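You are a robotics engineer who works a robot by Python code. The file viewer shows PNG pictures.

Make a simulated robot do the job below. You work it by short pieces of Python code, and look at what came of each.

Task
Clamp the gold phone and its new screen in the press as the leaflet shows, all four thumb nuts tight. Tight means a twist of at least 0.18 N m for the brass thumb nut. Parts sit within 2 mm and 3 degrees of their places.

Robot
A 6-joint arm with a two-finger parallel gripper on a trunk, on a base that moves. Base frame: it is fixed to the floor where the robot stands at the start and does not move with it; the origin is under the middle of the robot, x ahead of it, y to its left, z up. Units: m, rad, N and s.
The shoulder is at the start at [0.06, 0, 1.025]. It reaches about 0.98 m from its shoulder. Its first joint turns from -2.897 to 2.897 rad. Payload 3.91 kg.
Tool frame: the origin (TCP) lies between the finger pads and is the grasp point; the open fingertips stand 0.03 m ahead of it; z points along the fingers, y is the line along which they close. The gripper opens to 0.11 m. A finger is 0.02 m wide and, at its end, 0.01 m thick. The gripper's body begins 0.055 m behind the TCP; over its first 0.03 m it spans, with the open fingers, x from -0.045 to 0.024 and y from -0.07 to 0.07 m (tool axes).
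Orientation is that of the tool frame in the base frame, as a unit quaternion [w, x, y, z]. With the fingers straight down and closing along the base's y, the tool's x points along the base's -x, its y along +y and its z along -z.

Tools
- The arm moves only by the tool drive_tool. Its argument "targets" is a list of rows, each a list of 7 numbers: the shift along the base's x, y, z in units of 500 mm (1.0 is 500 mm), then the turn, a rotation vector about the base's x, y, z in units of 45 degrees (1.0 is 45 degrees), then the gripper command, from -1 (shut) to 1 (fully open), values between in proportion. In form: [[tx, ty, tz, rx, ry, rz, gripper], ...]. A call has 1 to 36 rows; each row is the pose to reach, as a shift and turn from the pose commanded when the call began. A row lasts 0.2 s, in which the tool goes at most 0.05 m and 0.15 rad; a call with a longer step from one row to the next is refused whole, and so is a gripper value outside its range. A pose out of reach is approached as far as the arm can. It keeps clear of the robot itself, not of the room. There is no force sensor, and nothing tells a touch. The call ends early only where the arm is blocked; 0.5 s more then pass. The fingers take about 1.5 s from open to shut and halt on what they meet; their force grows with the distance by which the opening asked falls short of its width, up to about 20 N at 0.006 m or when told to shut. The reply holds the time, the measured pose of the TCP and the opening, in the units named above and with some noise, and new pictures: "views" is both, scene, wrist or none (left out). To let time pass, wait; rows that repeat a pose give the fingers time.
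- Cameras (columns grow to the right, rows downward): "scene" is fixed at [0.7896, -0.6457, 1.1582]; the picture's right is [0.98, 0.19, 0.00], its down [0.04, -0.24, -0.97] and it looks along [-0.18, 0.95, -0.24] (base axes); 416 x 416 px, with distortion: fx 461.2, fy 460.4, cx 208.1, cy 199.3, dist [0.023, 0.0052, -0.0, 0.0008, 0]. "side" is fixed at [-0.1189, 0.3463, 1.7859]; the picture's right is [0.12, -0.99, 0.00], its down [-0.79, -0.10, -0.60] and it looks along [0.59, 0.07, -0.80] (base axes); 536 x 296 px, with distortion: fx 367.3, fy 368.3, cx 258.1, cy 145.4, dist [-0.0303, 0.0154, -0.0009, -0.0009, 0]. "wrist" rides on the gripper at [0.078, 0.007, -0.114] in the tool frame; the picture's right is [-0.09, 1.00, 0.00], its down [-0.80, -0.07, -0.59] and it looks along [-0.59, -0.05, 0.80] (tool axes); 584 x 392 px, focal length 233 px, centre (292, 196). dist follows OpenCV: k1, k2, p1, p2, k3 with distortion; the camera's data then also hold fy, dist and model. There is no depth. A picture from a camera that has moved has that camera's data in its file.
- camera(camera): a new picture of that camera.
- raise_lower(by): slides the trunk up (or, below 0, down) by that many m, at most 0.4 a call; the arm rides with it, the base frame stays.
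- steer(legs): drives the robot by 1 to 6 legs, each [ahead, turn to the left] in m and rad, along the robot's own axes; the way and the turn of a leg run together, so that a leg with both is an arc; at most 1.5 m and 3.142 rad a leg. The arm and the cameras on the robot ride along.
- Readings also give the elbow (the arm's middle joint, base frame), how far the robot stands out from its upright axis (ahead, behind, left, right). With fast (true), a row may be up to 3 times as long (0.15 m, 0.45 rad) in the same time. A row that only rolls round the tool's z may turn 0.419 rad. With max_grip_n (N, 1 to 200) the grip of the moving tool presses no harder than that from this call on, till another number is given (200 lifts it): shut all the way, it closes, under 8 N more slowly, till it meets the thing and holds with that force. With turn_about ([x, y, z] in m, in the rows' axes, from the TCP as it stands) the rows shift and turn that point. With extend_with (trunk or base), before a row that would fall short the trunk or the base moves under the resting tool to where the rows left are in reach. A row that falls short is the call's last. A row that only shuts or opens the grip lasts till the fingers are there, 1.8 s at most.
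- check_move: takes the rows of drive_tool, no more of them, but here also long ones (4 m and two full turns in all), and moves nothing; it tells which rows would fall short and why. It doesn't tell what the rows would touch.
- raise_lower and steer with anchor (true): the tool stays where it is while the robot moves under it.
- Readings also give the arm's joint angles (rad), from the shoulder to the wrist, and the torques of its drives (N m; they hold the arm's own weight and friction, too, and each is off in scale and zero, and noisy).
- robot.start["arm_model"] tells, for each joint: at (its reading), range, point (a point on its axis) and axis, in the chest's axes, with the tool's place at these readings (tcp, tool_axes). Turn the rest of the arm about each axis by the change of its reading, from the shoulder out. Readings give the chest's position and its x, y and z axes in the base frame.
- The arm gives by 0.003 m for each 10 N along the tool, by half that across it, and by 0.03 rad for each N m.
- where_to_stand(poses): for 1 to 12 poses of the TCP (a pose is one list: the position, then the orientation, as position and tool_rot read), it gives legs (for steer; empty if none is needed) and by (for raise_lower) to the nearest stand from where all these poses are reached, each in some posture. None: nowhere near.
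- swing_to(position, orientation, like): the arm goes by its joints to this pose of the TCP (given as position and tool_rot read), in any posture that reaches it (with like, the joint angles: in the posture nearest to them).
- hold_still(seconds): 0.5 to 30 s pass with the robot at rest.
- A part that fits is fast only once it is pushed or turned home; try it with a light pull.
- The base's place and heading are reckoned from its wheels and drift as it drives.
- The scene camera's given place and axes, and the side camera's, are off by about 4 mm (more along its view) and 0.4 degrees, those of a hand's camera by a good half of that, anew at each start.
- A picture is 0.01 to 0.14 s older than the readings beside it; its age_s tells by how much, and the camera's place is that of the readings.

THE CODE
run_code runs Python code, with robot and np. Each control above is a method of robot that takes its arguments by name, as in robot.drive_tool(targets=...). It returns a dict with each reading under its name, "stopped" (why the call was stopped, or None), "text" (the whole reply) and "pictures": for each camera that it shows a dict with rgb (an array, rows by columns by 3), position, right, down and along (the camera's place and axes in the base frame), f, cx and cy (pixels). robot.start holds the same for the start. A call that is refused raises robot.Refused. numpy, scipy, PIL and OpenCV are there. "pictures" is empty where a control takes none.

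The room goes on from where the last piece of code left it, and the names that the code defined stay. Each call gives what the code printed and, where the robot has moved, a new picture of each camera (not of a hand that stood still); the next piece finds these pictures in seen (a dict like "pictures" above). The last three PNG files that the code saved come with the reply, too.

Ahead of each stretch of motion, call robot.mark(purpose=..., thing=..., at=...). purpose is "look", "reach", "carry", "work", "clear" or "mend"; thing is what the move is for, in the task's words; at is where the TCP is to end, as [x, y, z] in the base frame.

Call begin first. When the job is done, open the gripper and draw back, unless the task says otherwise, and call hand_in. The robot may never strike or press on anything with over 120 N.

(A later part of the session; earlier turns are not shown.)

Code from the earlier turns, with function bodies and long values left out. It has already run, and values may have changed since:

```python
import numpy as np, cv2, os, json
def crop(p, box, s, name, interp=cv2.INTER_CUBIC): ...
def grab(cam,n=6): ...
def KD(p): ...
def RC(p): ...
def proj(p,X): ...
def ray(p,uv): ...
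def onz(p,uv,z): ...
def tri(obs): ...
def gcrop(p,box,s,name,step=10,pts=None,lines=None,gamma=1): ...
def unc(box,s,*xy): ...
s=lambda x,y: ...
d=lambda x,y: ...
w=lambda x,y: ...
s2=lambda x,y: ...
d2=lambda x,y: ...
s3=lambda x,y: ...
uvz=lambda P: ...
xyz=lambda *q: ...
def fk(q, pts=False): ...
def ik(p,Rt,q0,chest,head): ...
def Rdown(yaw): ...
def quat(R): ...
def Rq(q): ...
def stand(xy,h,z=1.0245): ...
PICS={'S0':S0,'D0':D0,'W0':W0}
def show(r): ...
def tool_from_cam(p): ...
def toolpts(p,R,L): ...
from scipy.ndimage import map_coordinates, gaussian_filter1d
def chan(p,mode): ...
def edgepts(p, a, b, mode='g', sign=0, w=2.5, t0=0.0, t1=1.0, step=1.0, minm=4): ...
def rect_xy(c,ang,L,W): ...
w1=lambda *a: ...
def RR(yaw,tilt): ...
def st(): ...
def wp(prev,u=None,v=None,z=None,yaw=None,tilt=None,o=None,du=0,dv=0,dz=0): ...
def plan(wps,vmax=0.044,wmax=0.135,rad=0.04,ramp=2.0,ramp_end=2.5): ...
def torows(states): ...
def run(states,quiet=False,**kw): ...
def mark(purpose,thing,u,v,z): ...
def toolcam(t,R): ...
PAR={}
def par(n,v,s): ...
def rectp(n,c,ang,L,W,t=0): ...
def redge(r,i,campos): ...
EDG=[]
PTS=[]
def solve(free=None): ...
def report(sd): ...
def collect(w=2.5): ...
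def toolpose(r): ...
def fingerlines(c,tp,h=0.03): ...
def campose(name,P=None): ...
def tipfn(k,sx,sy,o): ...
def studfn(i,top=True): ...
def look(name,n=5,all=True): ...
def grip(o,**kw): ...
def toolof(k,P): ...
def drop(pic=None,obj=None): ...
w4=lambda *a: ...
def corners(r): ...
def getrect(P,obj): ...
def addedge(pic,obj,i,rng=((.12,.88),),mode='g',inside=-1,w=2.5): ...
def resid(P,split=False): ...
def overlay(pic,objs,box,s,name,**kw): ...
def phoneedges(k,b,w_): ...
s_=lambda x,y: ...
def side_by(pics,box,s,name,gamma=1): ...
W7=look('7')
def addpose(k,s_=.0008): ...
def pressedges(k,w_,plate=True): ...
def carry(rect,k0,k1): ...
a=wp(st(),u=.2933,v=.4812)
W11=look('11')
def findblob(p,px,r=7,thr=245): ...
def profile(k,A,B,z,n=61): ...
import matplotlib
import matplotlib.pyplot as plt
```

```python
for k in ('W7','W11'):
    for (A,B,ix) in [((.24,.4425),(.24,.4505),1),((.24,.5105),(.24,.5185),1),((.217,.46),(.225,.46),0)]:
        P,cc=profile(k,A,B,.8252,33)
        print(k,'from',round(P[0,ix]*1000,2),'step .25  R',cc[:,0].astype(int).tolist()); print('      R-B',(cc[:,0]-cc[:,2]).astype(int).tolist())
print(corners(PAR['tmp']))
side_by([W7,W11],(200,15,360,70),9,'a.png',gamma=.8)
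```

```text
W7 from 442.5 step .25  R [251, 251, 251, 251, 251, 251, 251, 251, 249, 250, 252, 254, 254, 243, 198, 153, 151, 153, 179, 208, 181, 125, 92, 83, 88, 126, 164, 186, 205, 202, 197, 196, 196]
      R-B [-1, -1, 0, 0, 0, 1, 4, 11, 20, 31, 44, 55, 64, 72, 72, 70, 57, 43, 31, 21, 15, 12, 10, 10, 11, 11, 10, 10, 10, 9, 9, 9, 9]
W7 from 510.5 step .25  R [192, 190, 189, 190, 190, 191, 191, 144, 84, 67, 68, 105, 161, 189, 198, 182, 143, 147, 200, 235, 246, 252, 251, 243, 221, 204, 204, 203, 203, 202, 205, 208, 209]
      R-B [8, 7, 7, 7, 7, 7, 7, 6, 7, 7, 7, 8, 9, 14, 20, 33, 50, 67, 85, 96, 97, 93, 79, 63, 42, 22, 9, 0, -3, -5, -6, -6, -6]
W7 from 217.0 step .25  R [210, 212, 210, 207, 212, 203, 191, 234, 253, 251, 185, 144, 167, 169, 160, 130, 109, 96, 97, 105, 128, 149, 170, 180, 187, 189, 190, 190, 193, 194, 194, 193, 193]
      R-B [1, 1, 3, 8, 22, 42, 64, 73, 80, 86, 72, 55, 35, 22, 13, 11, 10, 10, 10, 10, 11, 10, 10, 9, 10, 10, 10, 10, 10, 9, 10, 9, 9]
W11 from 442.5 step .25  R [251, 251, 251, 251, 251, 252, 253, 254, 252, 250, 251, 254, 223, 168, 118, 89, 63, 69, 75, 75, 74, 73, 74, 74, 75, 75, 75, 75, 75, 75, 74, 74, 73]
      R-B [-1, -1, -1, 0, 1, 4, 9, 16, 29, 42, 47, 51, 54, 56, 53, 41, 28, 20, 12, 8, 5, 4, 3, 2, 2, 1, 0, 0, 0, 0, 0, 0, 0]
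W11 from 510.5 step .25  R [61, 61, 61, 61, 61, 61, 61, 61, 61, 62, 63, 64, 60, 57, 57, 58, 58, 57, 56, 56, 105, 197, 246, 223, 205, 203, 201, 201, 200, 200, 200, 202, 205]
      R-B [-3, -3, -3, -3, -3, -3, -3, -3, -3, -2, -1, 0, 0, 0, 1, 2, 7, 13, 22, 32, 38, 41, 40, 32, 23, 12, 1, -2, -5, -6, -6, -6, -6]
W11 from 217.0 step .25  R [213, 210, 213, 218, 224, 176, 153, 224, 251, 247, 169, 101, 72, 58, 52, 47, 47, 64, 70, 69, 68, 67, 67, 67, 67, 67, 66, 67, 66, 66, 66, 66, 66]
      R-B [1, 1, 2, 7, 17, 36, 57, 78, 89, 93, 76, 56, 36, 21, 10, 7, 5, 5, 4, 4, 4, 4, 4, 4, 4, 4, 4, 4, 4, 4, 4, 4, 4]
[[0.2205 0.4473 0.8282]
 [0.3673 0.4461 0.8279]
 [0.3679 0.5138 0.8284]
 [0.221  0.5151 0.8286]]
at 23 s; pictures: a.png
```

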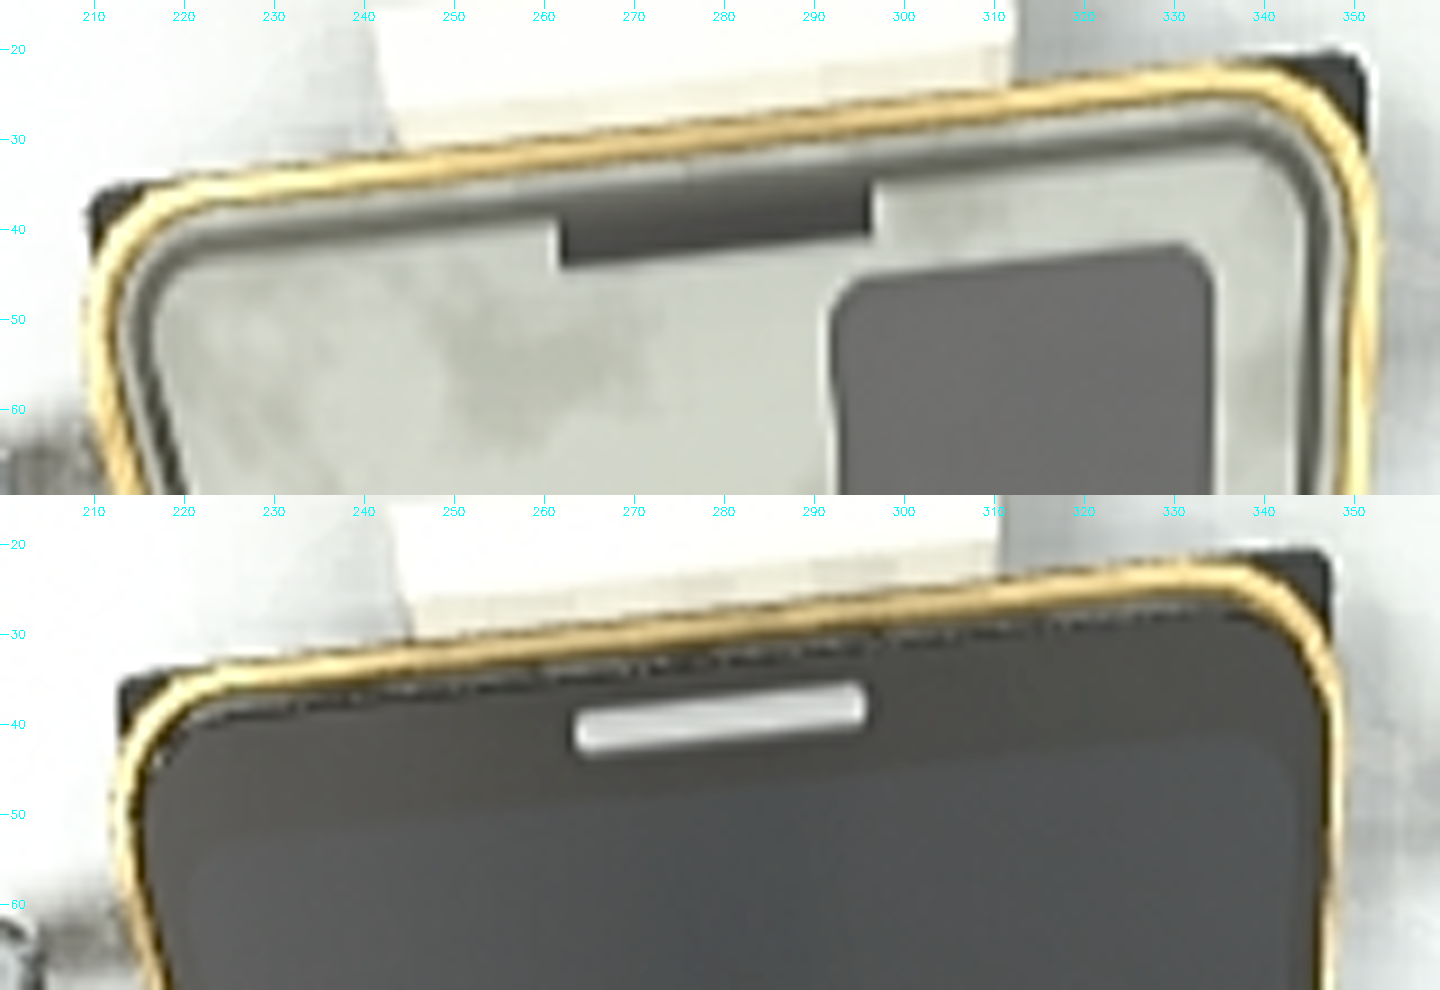

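```python
def studpx(k,i,r=9):
    # centre of the bright top of a stud near its predicted place
    c=campose('W'+k); p=proj(c,studfn(i)(PAR))[0]; x,y=int(round(p[0])),int(round(p[1])); return p
def track(k,kref,pts_ref,r=9,srch=14):
    # follow stud tops from an earlier picture by template matching
    out=[]
    for p in pts_ref:
        A=PICS['W'+kref]['rgb'].mean(2).astype(np.float32); B=PICS['W'+k]['rgb'].mean(2).astype(np.float32)
        T=cv2.getRectSubPix(A,(2*r+1,2*r+1),(float(p[0]),float(p[1]))); T=cv2.resize(T,None,fx=5,fy=5,interpolation=cv2.INTER_CUBIC)
        Sx=cv2.getRectSubPix(B,(2*(r+srch)+1,)*2,(float(p[0]),float(p[1]))); Sx=cv2.resize(Sx,None,fx=5,fy=5,interpolation=cv2.INTER_CUBIC)
        m=cv2.matchTemplate(Sx,T,cv2.TM_CCOEFF_NORMED); _,sc,_,loc=cv2.minMaxLoc(m); out.append(np.array(p)+np.array(loc)/5-srch)
        if sc<.85: print('weak match',sc)
    return out
STUDREF=('11',[w4(113,355)[0],w4(1075,257)[0]])
def presspose(k,plate=True):
    addpose(k,.0012); a,b=track(k,*STUDREF,r=6)
    PTS.append(('W'+k,studfn(0),a,.3)); PTS.append(('W'+k,studfn(3),b,.3)); solve(['e'+k])
    for w_ in (3,1.5):
        drop('W'+k); pressedges(k,w_,plate); solve(['e'+k])
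    print('true tool',toolof(k,PAR)[0],'cmd',st()[:3],'e',PAR['e'+k])
mark('carry','new screen',.2930,.4805,.8535)
a=wp(st(),u=.2930,v=.4805)
run([wp(a,z=.8535)])
W12=look('12'); presspose('12')
PAR['tmp']=carry(PAR['sc9'],'9','12'); print('screen now',PAR['tmp']); print(corners(PAR['tmp']))
side_by([W11,W12],(200,15,360,70),9,'a.png',gamma=.8)
```

```text
t 23.6 pos [0.534, 0.176, 0.8531] uvz [0.2926 0.4801 0.8531] open 0.0679 stopped None
  yaw(table) -0.35 z-axis(uv) [0. 0.] q [-0.096, 0.405, 0.0, 2.299, 0.0, 0.438, 1.108] tau [0.09, -20.83, 0.17, -5.59, 0.05, 0.03, 0.05]
  cmd [0.293  0.4805 0.8535] -0.33
cam-tool - reported mm [ 0.8 -0.6  1.9] rot mrad [0.9 0.3 0.3] reported - cmd mm [-0.4 -0.4 -0.4]
true tool [0.2937 0.4804 0.8535] cmd [0.293  0.4805 0.8535] e [0.0011 0.0002 0.0004 0.003  0.0008 0.0005]
screen now [ 0.2939  0.4802  0.8283 -0.008   0.1469  0.0678  0.0014  0.0061  0.0018]
[[0.2202 0.447  0.8283]
 [0.3671 0.4458 0.828 ]
 [0.3676 0.5135 0.8284]
 [0.2208 0.5147 0.8287]]
at 24 s; pictures: scene, wrist, side, a.png
```

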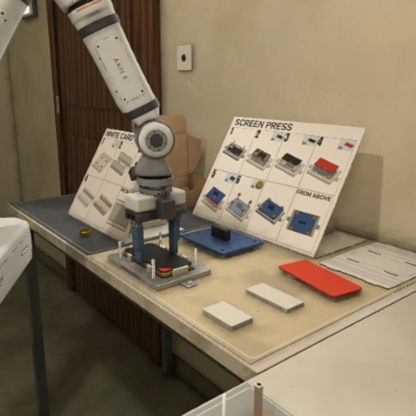

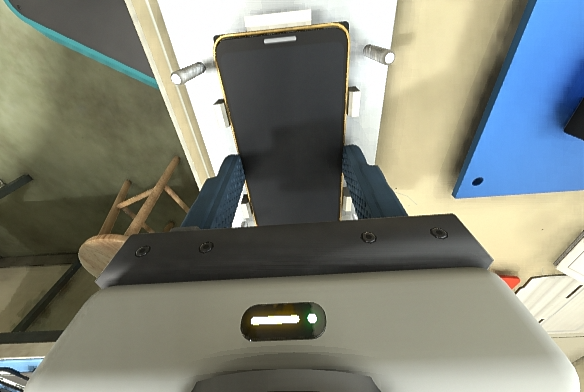

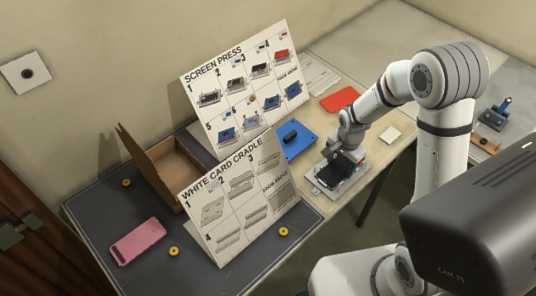

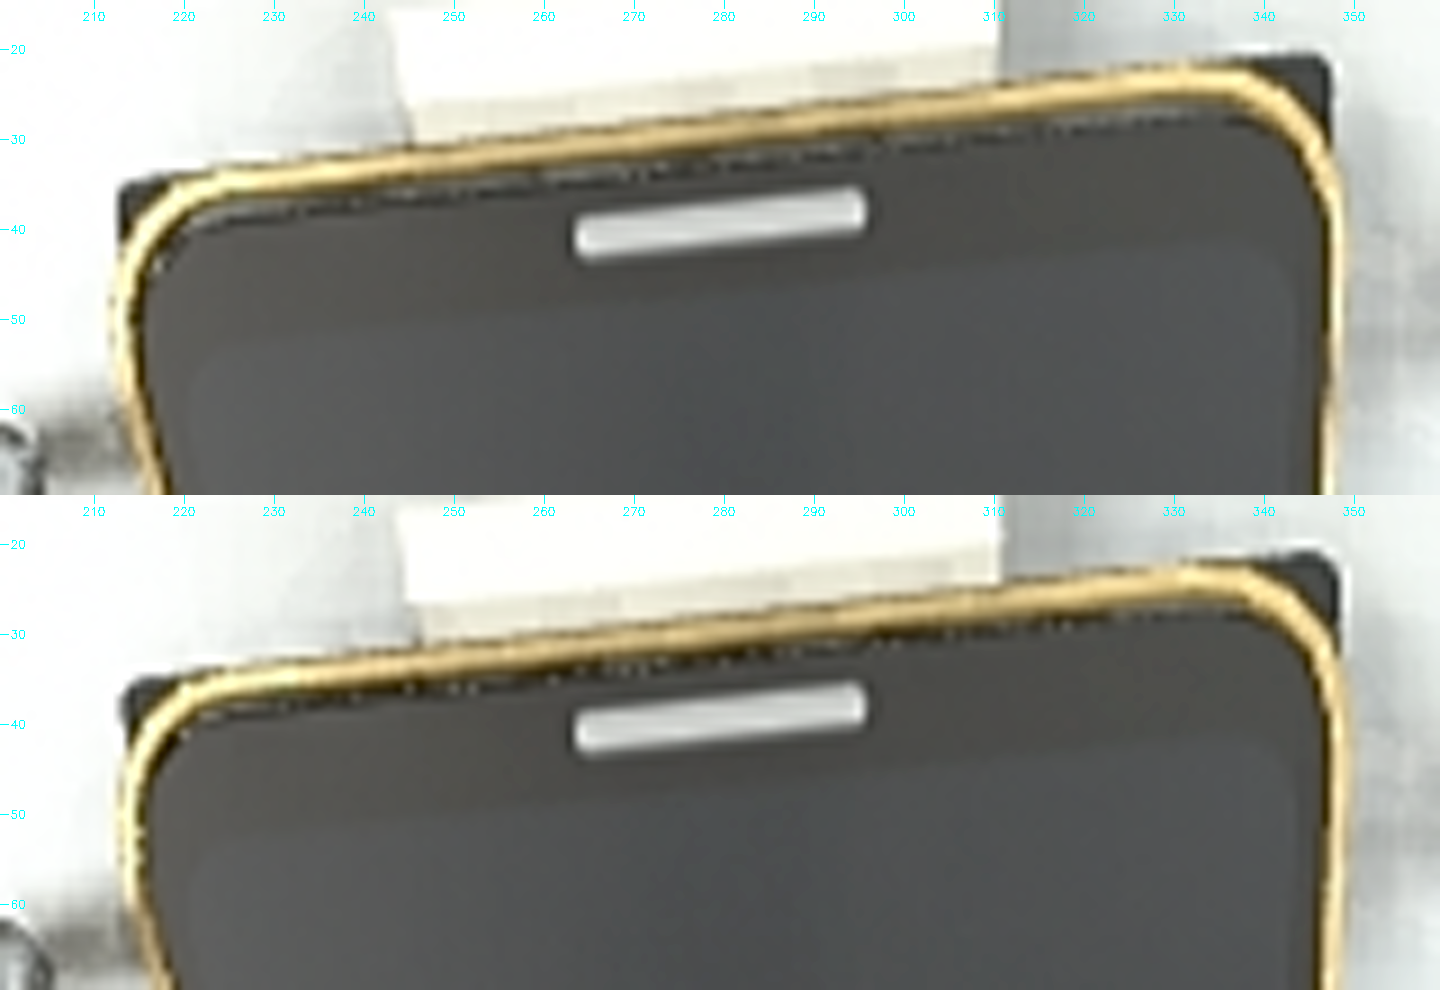

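```python
mark('clear','new screen',.293,.4805,.8535)
grip(.080)
W13=look('13'); presspose('13')
par('sc13',[.294,.4802,.8252,-.007,.1469,.0678,.0014,0,0],[.003,.003,.003,.03,.0001,.0001,1e-6,.03,.03])
side_by([W12,W13],(200,15,360,70),9,'a.png',gamma=.8)
side_by([PICS['S12'],PICS['S13']],(110,235,205,290),12,'b.png',gamma=.8)
gcrop(W13,(190,0,400,230),5,'c.png',gamma=.8)
```

```text
t 24.3 pos [0.534, 0.1761, 0.8528] uvz [0.2925 0.4802 0.8528] open 0.0798 stopped None
  yaw(table) -0.35 z-axis(uv) [0. 0.] q [-0.098, 0.405, 0.0, 2.299, 0.0, 0.438, 1.108] tau [0.48, -21.61, 0.14, -5.94, 0.05, -0.02, 0.02]
  cmd [0.293  0.4805 0.8535] -0.33
cam-tool - reported mm [ 0.8 -0.7  1.9] rot mrad [0.9 0.3 0.4] reported - cmd mm [-0.5 -0.3 -0.7]
true tool [0.2934 0.4801 0.8532] cmd [0.293  0.4805 0.8535] e [ 0.0009 -0.0001  0.0004  0.0031  0.0002  0.0009]
at 24 s; pictures: scene, wrist, side, a.png, b.png, c.png
```

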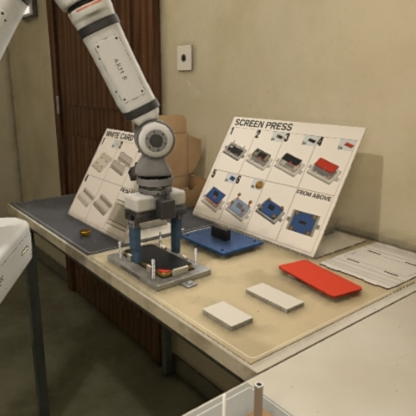

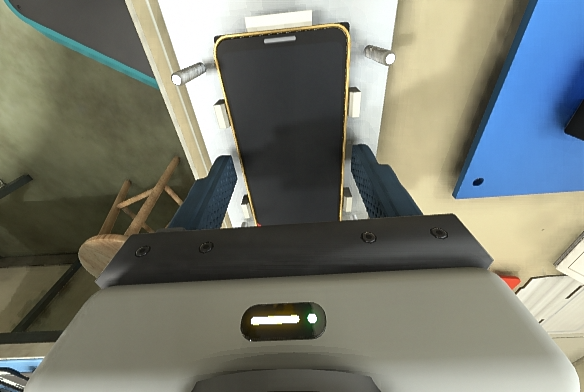

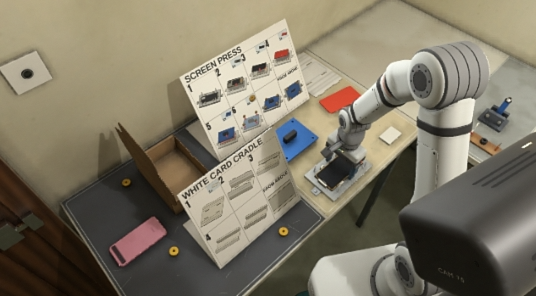

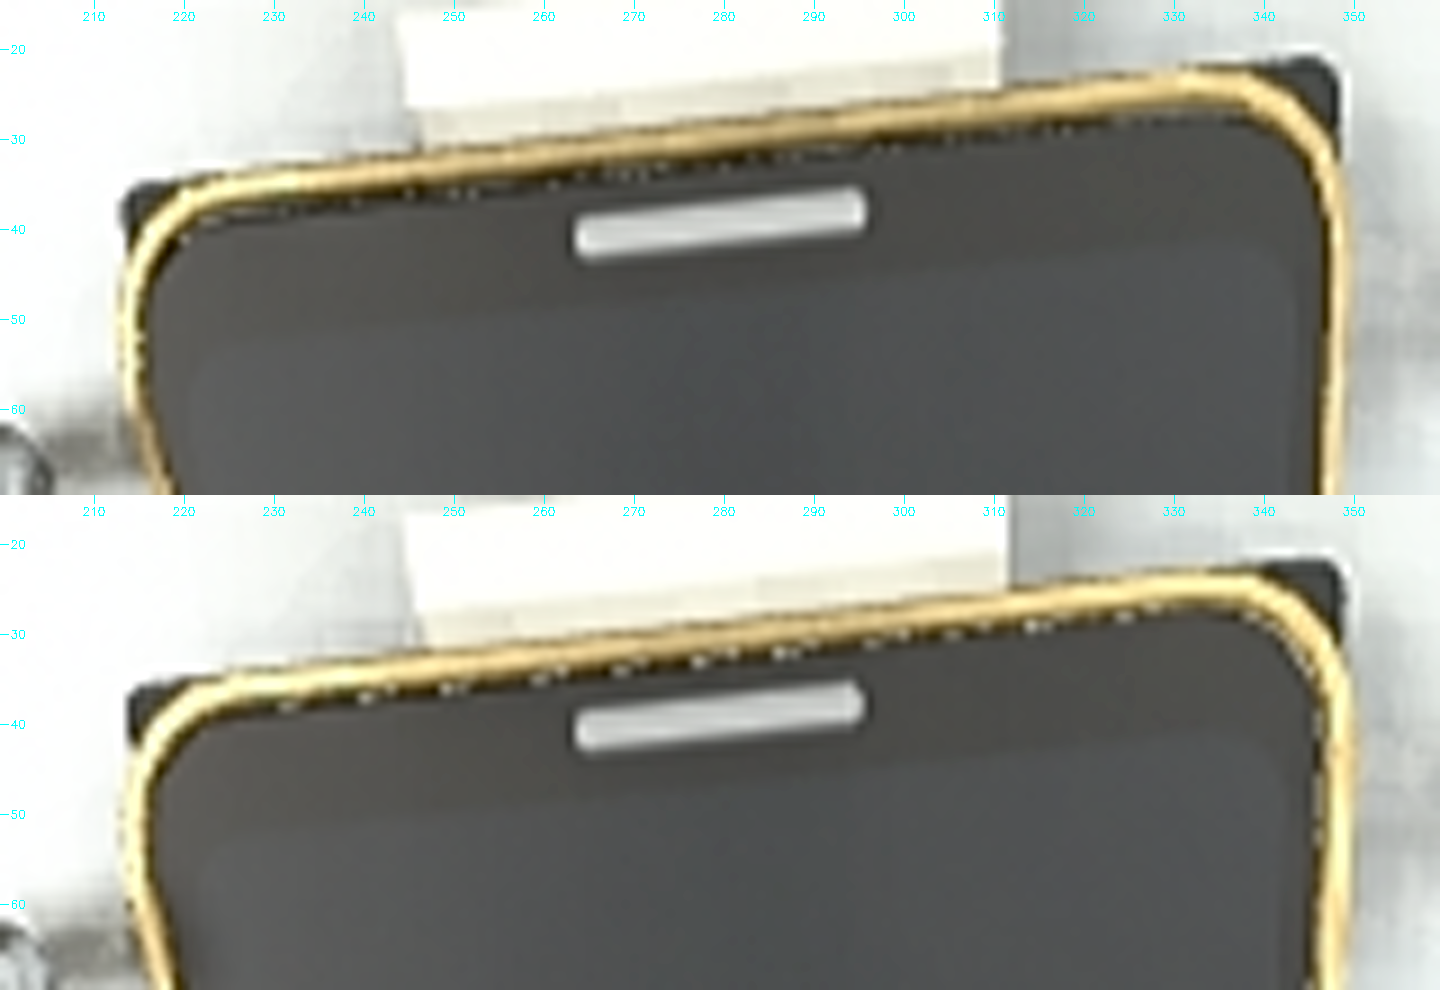

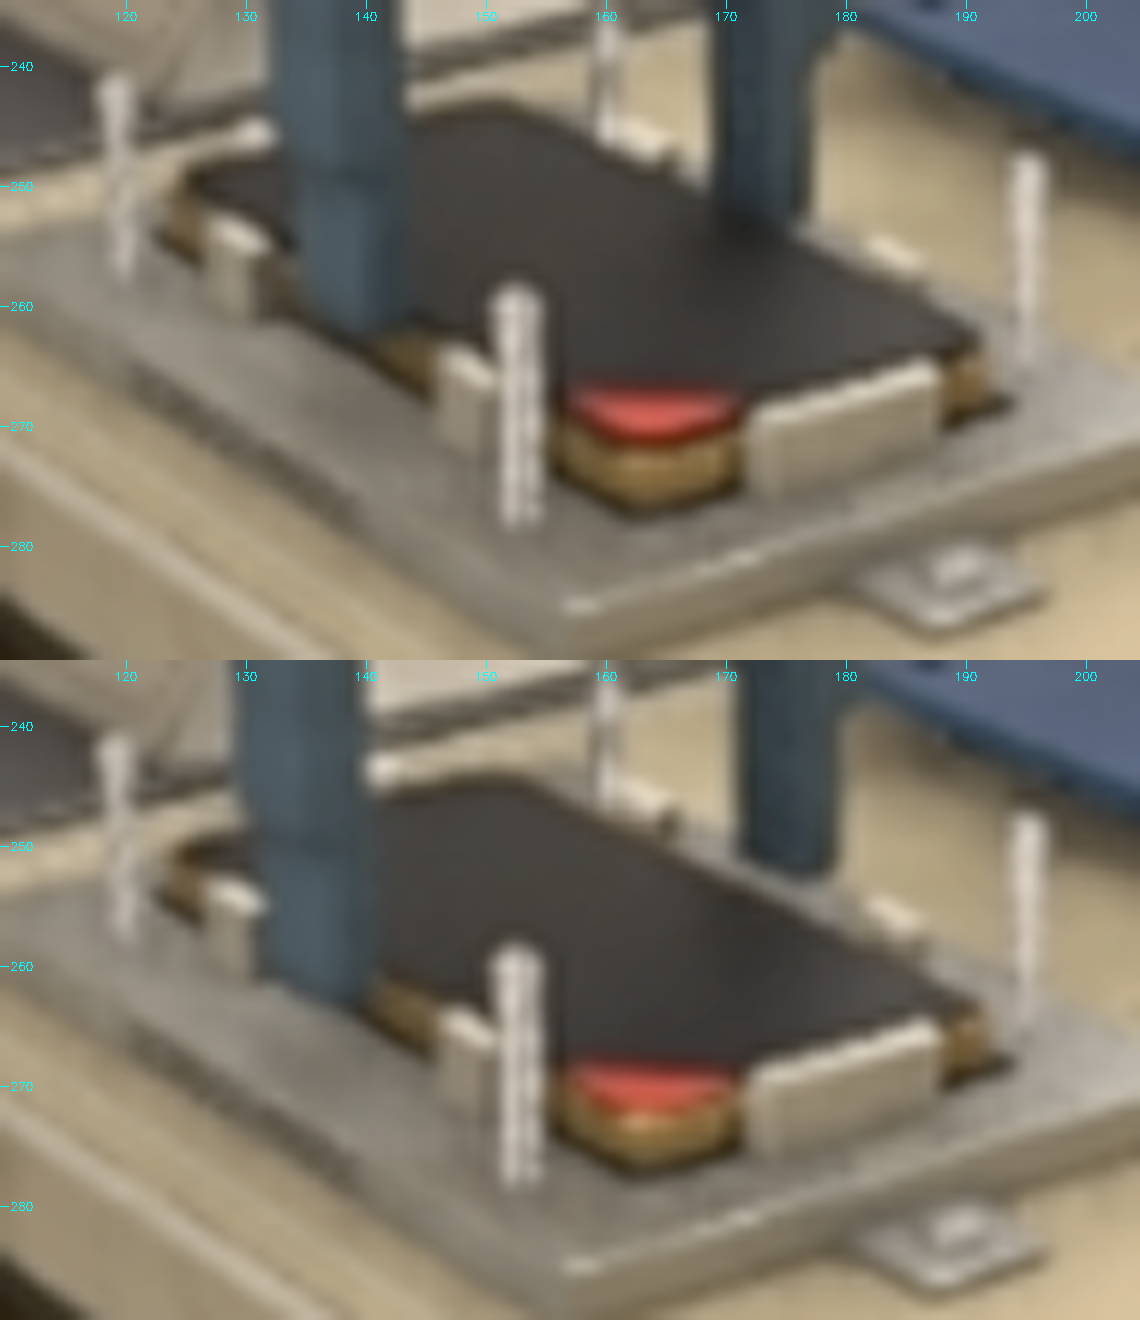

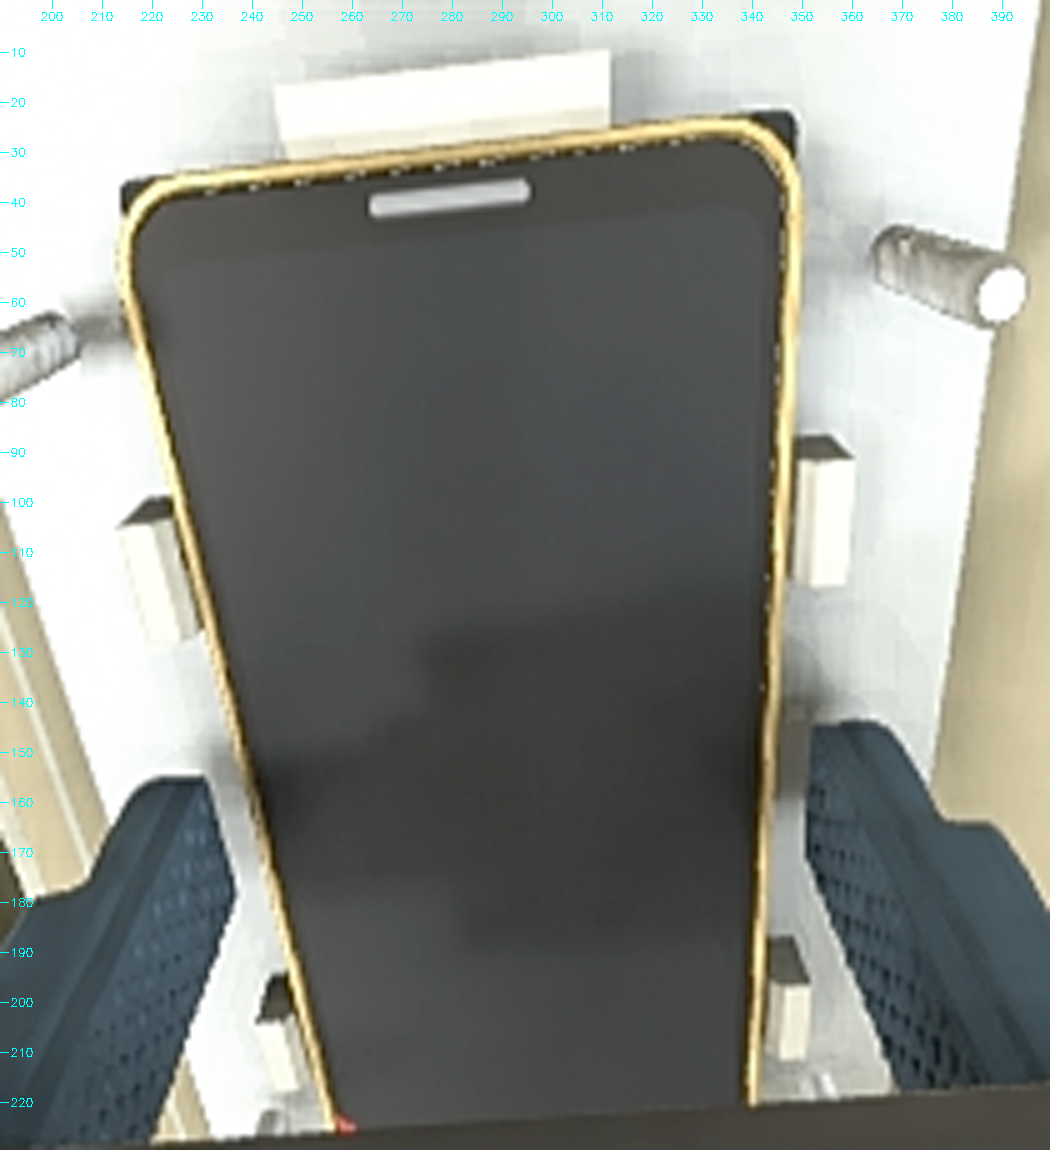

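```python
for w_ in (3,1.5):
    drop(obj='sc13')
    addedge('W13','sc13',0,((.08,.8),),mode='r',w=w_); addedge('W13','sc13',2,((.2,.92),),mode='r',w=w_); addedge('S13','sc13',2,((.35,.6),(.85,.93)),mode='r',w=w_)
    sd=solve(['sc13'])
report(sd)
mark('reach','red pad',.5355,.6718,.862)
run(plan([dict(z=.90),dict(u=.52,v=.66,z=.895,yaw=-10,o=.086),dict(u=.5355,v=.6718,z=.862)],rad=.025))
W14=look('14'); addpose('14',.001)
overlay('W14',['pad'],(100,0,584,260),2.8,'a.png')
gcrop(PICS['S14'],(100,215,220,300),9,'b.png')
```

```text
sc13 [ 0.294   0.4805  0.827  -0.0069  0.1469  0.0678  0.0014 -0.0454  0.0061] +- [ 3.   0.2  0.4  2.2  0.1  0.1  0.  16.   7.1]
t 27.0 pos [0.8425, 0.1637, 0.8631] uvz [0.5355 0.6707 0.8631] open 0.0856 stopped None
  yaw(table) -10.06 z-axis(uv) [-0.0033 -0.003 ] q [0.096, 0.935, 0.0, 1.196, 0.0, 1.016, 1.084] tau [0.35, -38.7, 0.18, -10.09, 0.06, -0.08, 0.01]
  cmd [0.5355 0.6718 0.862 ] -10.0
cam-tool - reported mm [2.3 0.3 0.8] rot mrad [ 1.2 -2.1 -0.4] reported - cmd mm [-0.  -1.1  1.1]
at 27 s; pictures: scene, wrist, side, a.png, b.png
```

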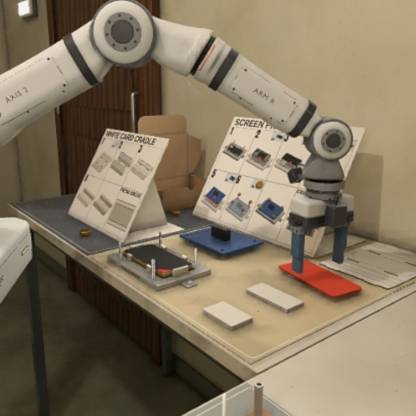

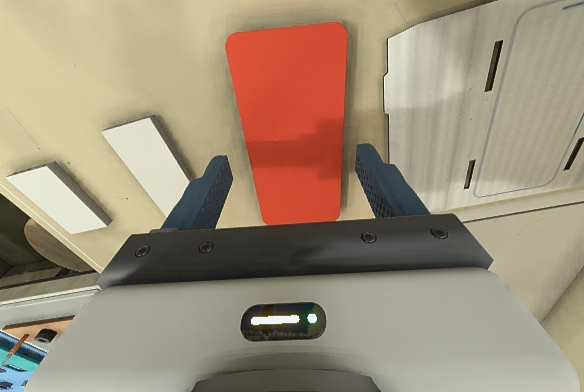

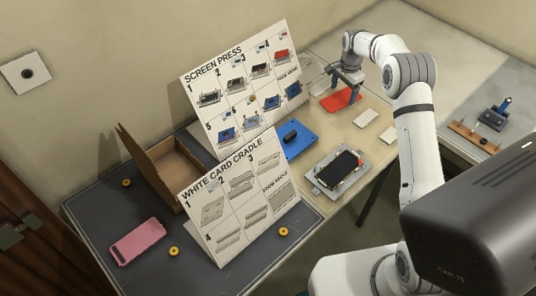

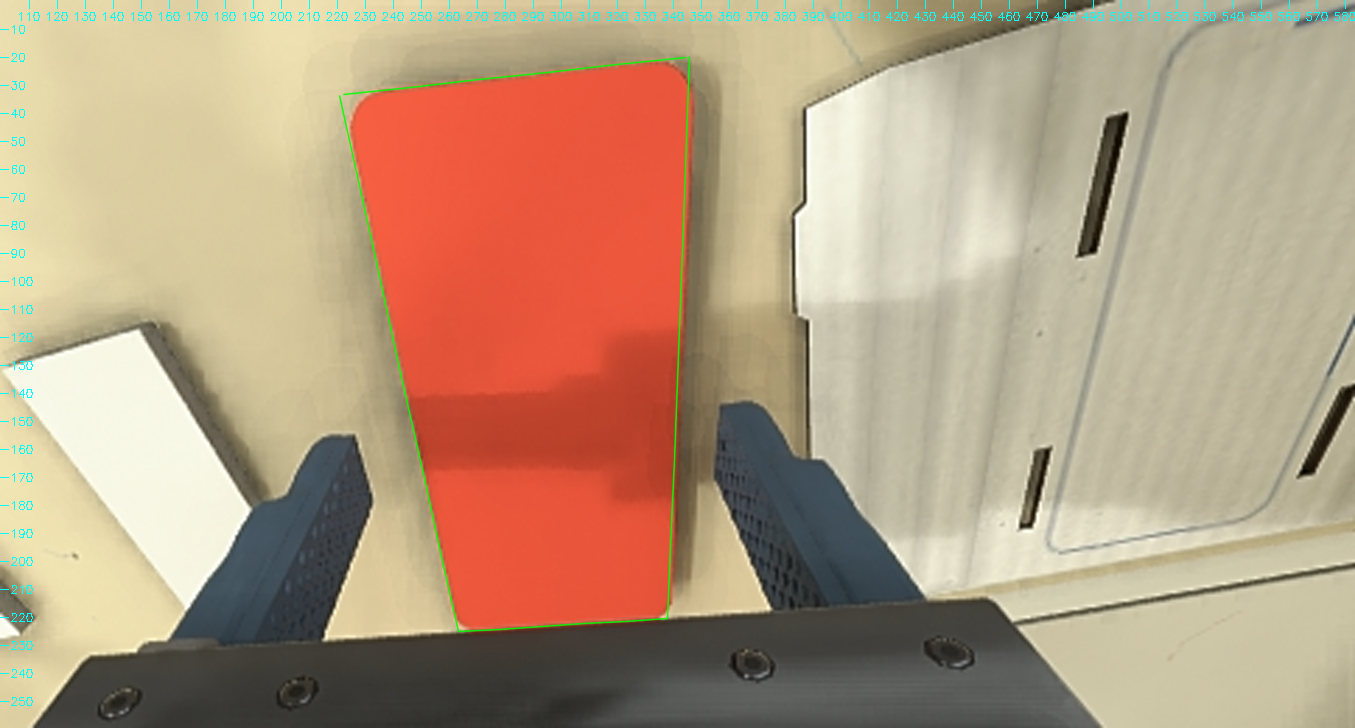

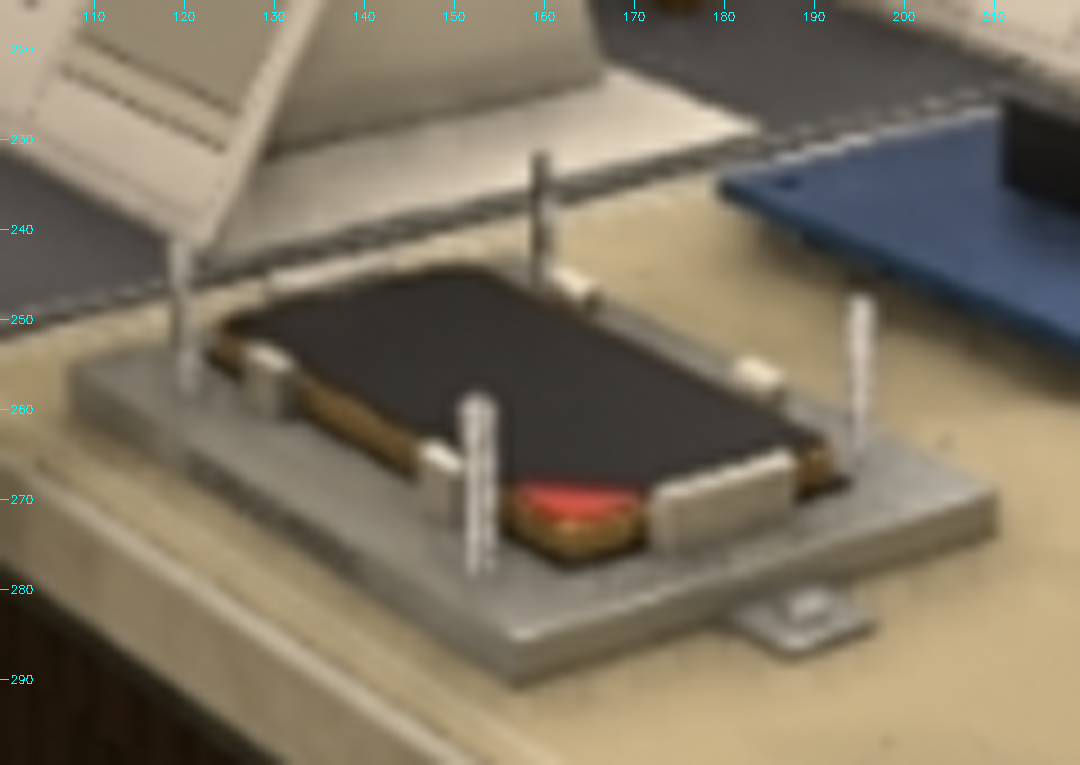

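```python
drop(obj='sc13')
for w_ in (3,1.5):
    drop('W14')
    for i in range(4): addedge('W14','pad',i,[((.1,.9),),((.2,.8),),((.1,.9),),((.15,.85),)][i],mode='G',inside=-1,w=w_)
    for i in (0,2,3): addedge('W14','blk',i,mode='b',inside=1,w=w_)
    sd=solve(['e14','pad'])
report(sd); print(toolof('14',PAR)[0],st()[:3])
overlay('W14',['pad','blk'],(0,0,400,260),3.3,'a.png')
```

```text
e14 [-0.0005  0.0001  0.0013  0.0026 -0.0024  0.0005] +- [0.2 0.3 0.3 1.4 2.6 0.6]
pad [ 0.536   0.6728  0.8135 -0.1752  0.152   0.0737  0.0007] +- [0.2 0.2 0.4 1.4 0.4 0.3 0.3]
[0.535  0.6708 0.8644] [0.5355 0.6718 0.862 ]
at 27 s; pictures: a.png
```

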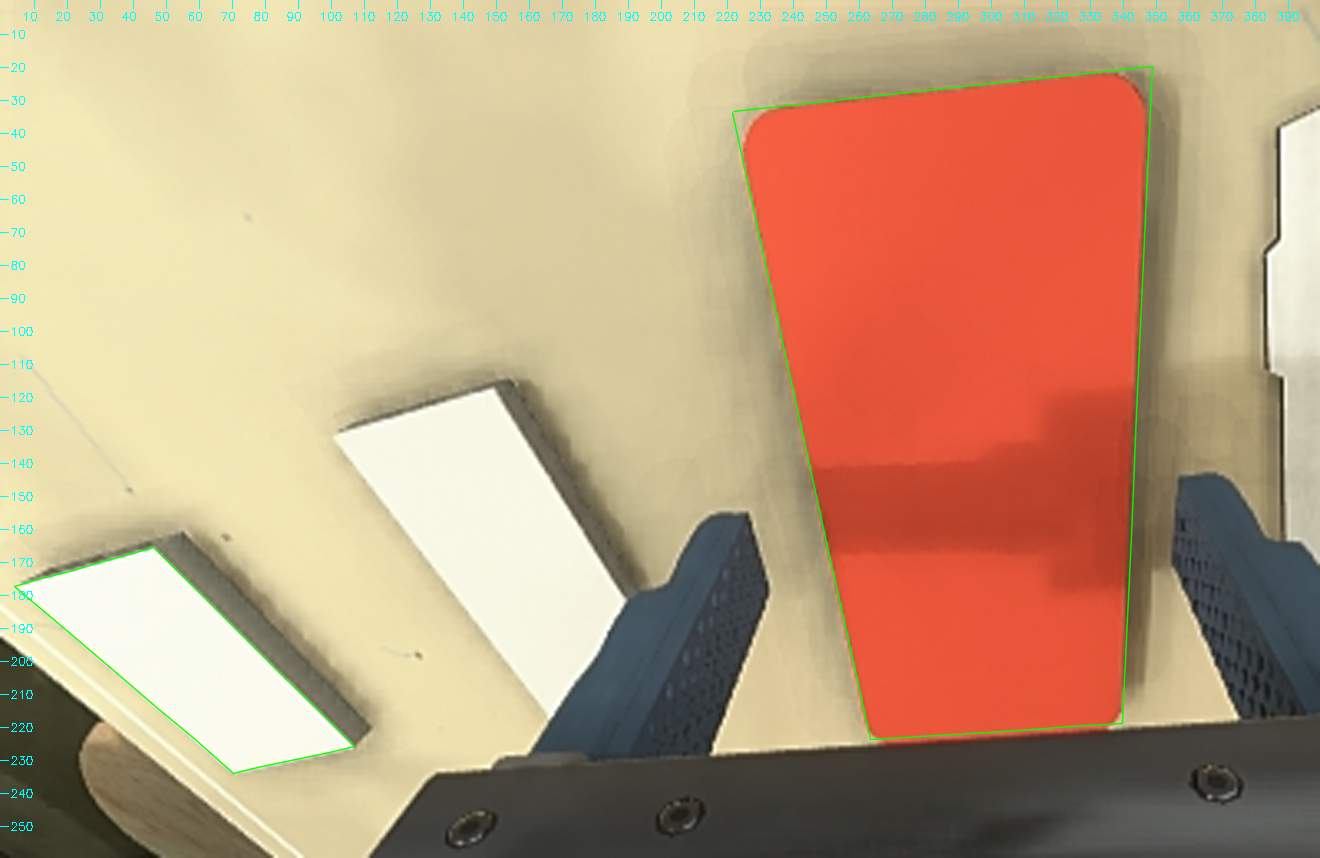

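```python
mark('reach','red pad',.5362,.6732,.8392)
run(plan([dict(u=.5362,v=.6732,z=.8392,yaw=-10.05,o=.083)],vmax=.015),quiet=True)
grip(.055)
W15=look('15'); addpose('15',.001)
gcrop(W15,(170,0,420,240),4.5,'a.png')
gcrop(PICS['S15'],(265,230,375,310),10,'b.png',gamma=.7)
```

```text
t 29.4 pos [0.8449, 0.1636, 0.8407] uvz [0.5374 0.6722 0.8407] open 0.0713 stopped None
  yaw(table) -10.06 z-axis(uv) [-0.0033 -0.003 ] q [0.096, 0.967, 0.0, 1.197, 0.0, 0.981, 1.086] tau [0.38, -37.49, 0.22, -10.64, 0.12, -0.04, -0.03]
  cmd [0.5362 0.6732 0.8392] -10.05
cam-tool - reported mm [-0.2  0.9  1.2] rot mrad [ 2.8 -0.9  0.6] reported - cmd mm [ 1.2 -1.   1.5]
at 29 s; pictures: scene, wrist, side, a.png, b.png
```

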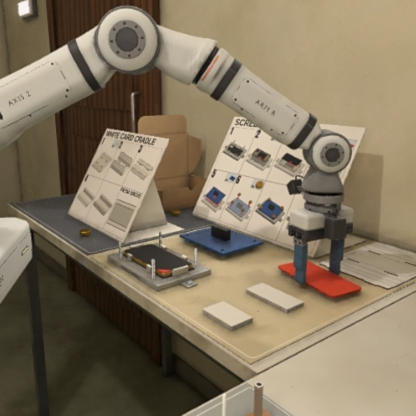

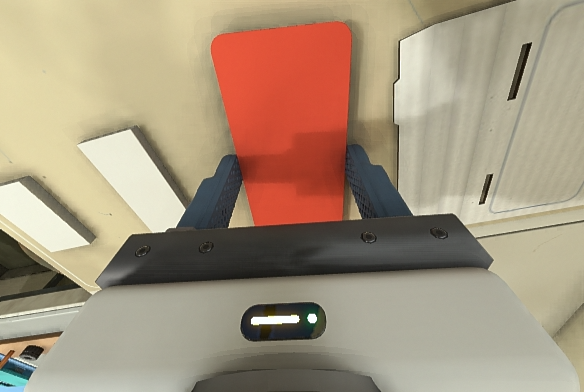

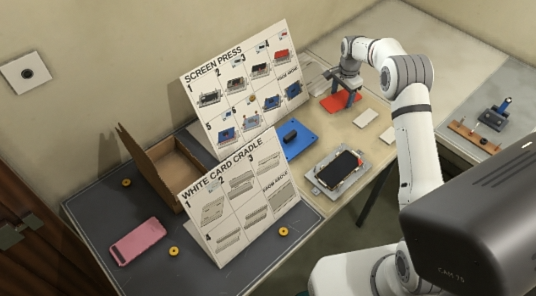

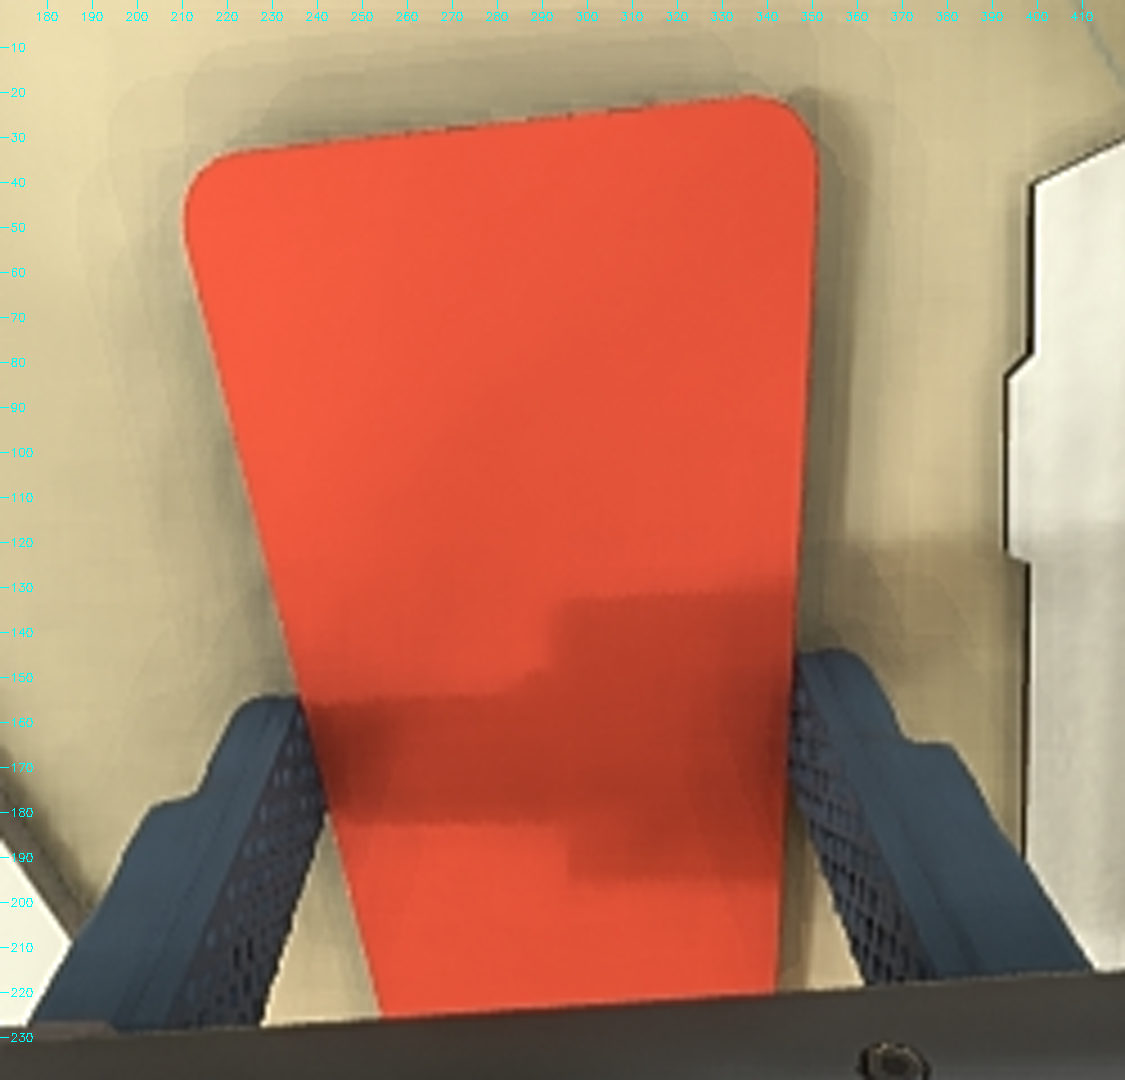

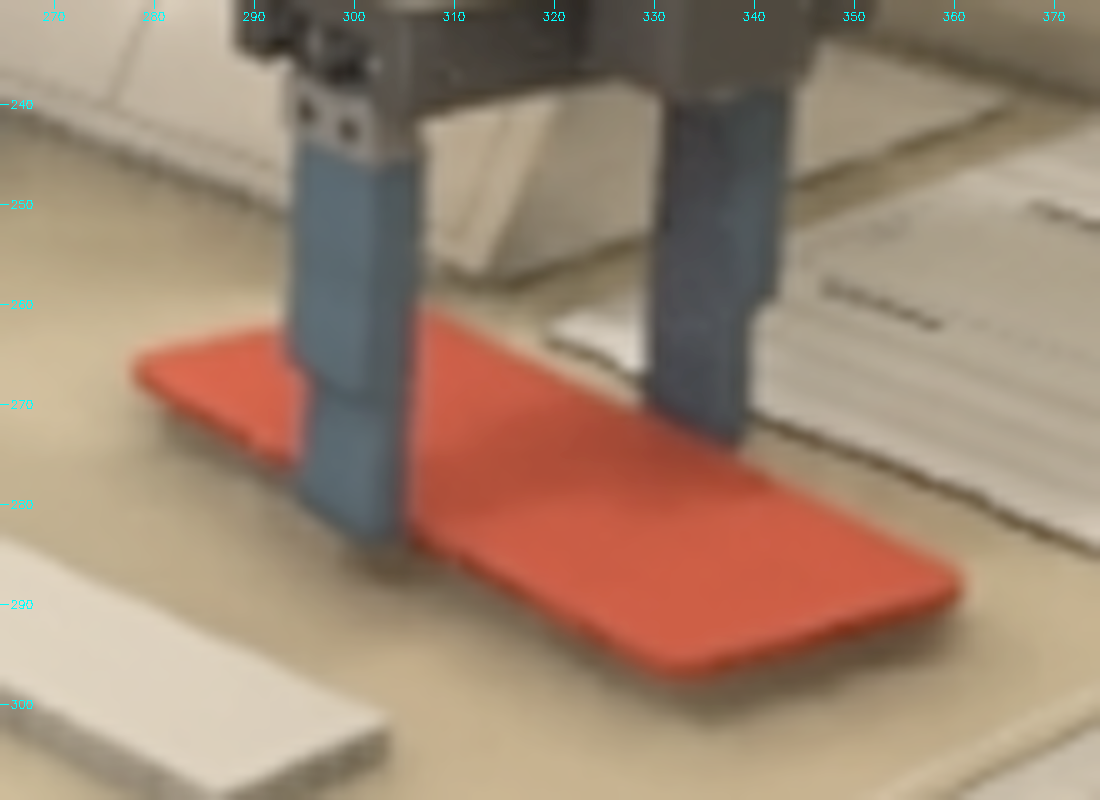

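```python
mark('carry','red pad',.2945,.4806,.859)
run(plan([dict(z=.895,du=-.003,dv=-.003),dict(u=.2945,v=.4806,z=.899,yaw=-.33),dict(z=.859)],rad=.025,vmax=.04,ramp_end=3))
W16=look('16'); presspose('16')
par('pd16',[.2945,.4803,.835,-.006,.151,.0714,0],[.004,.004,.003,.03,.00001,.0002,1e-6])
for w_ in (5,1.5):
    drop(obj='pd16')
    addedge('W16','pd16',0,((.08,.38),(.65,.8)),mode='rg',inside=1,w=w_); addedge('W16','pd16',2,((.2,.35),(.62,.92)),mode='rg',inside=1,w=w_); addedge('W16','pd16',3,mode='rg',inside=1,w=w_)
    sd=solve(['pd16'])
report(sd); print(corners(PAR['pd16'])); print(corners(PAR['mat']))
overlay('W16',['pd16'],(150,0,430,240),4.5,'a.png')
overlay('S16',['pd16'],(100,215,220,300),9,'b.png')
```

```text
t 32.3 pos [0.5343, 0.1737, 0.859] uvz [0.2943 0.4786 0.859 ] open 0.0711 stopped None
  yaw(table) -0.46 z-axis(uv) [ 0.0007 -0.0019] q [-0.094, 0.396, 0.0, 2.292, 0.0, 0.456, 1.108] tau [0.09, -22.65, 0.25, -5.9, 0.02, -0.08, 0.05]
  cmd [0.2945 0.4806 0.859 ] -0.33
cam-tool - reported mm [1.1 2.1 0.4] rot mrad [2.1 1.1 0.2] reported - cmd mm [-0.2 -2.   0. ]
true tool [0.2954 0.4807 0.8596] cmd [0.2945 0.4806 0.859 ] e [0.0011 0.0021 0.0006 0.0033 0.0024 0.001 ]
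pd16 [ 0.2953  0.4806  0.8351 -0.0074  0.151   0.0714  0.    ] +- [0.1 0.1 0.5 1.8 0.  0.2 0. ]
[[0.2195 0.4455 0.8351]
 [0.3705 0.4444 0.8351]
 [0.371  0.5157 0.8351]
 [0.22   0.5169 0.8351]]
[[0.2185 0.4444 0.8164]
 [0.3706 0.4435 0.8164]
 [0.371  0.5161 0.8164]
 [0.2189 0.517  0.8164]]
at 32 s; pictures: scene, wrist, side, a.png, b.png
```

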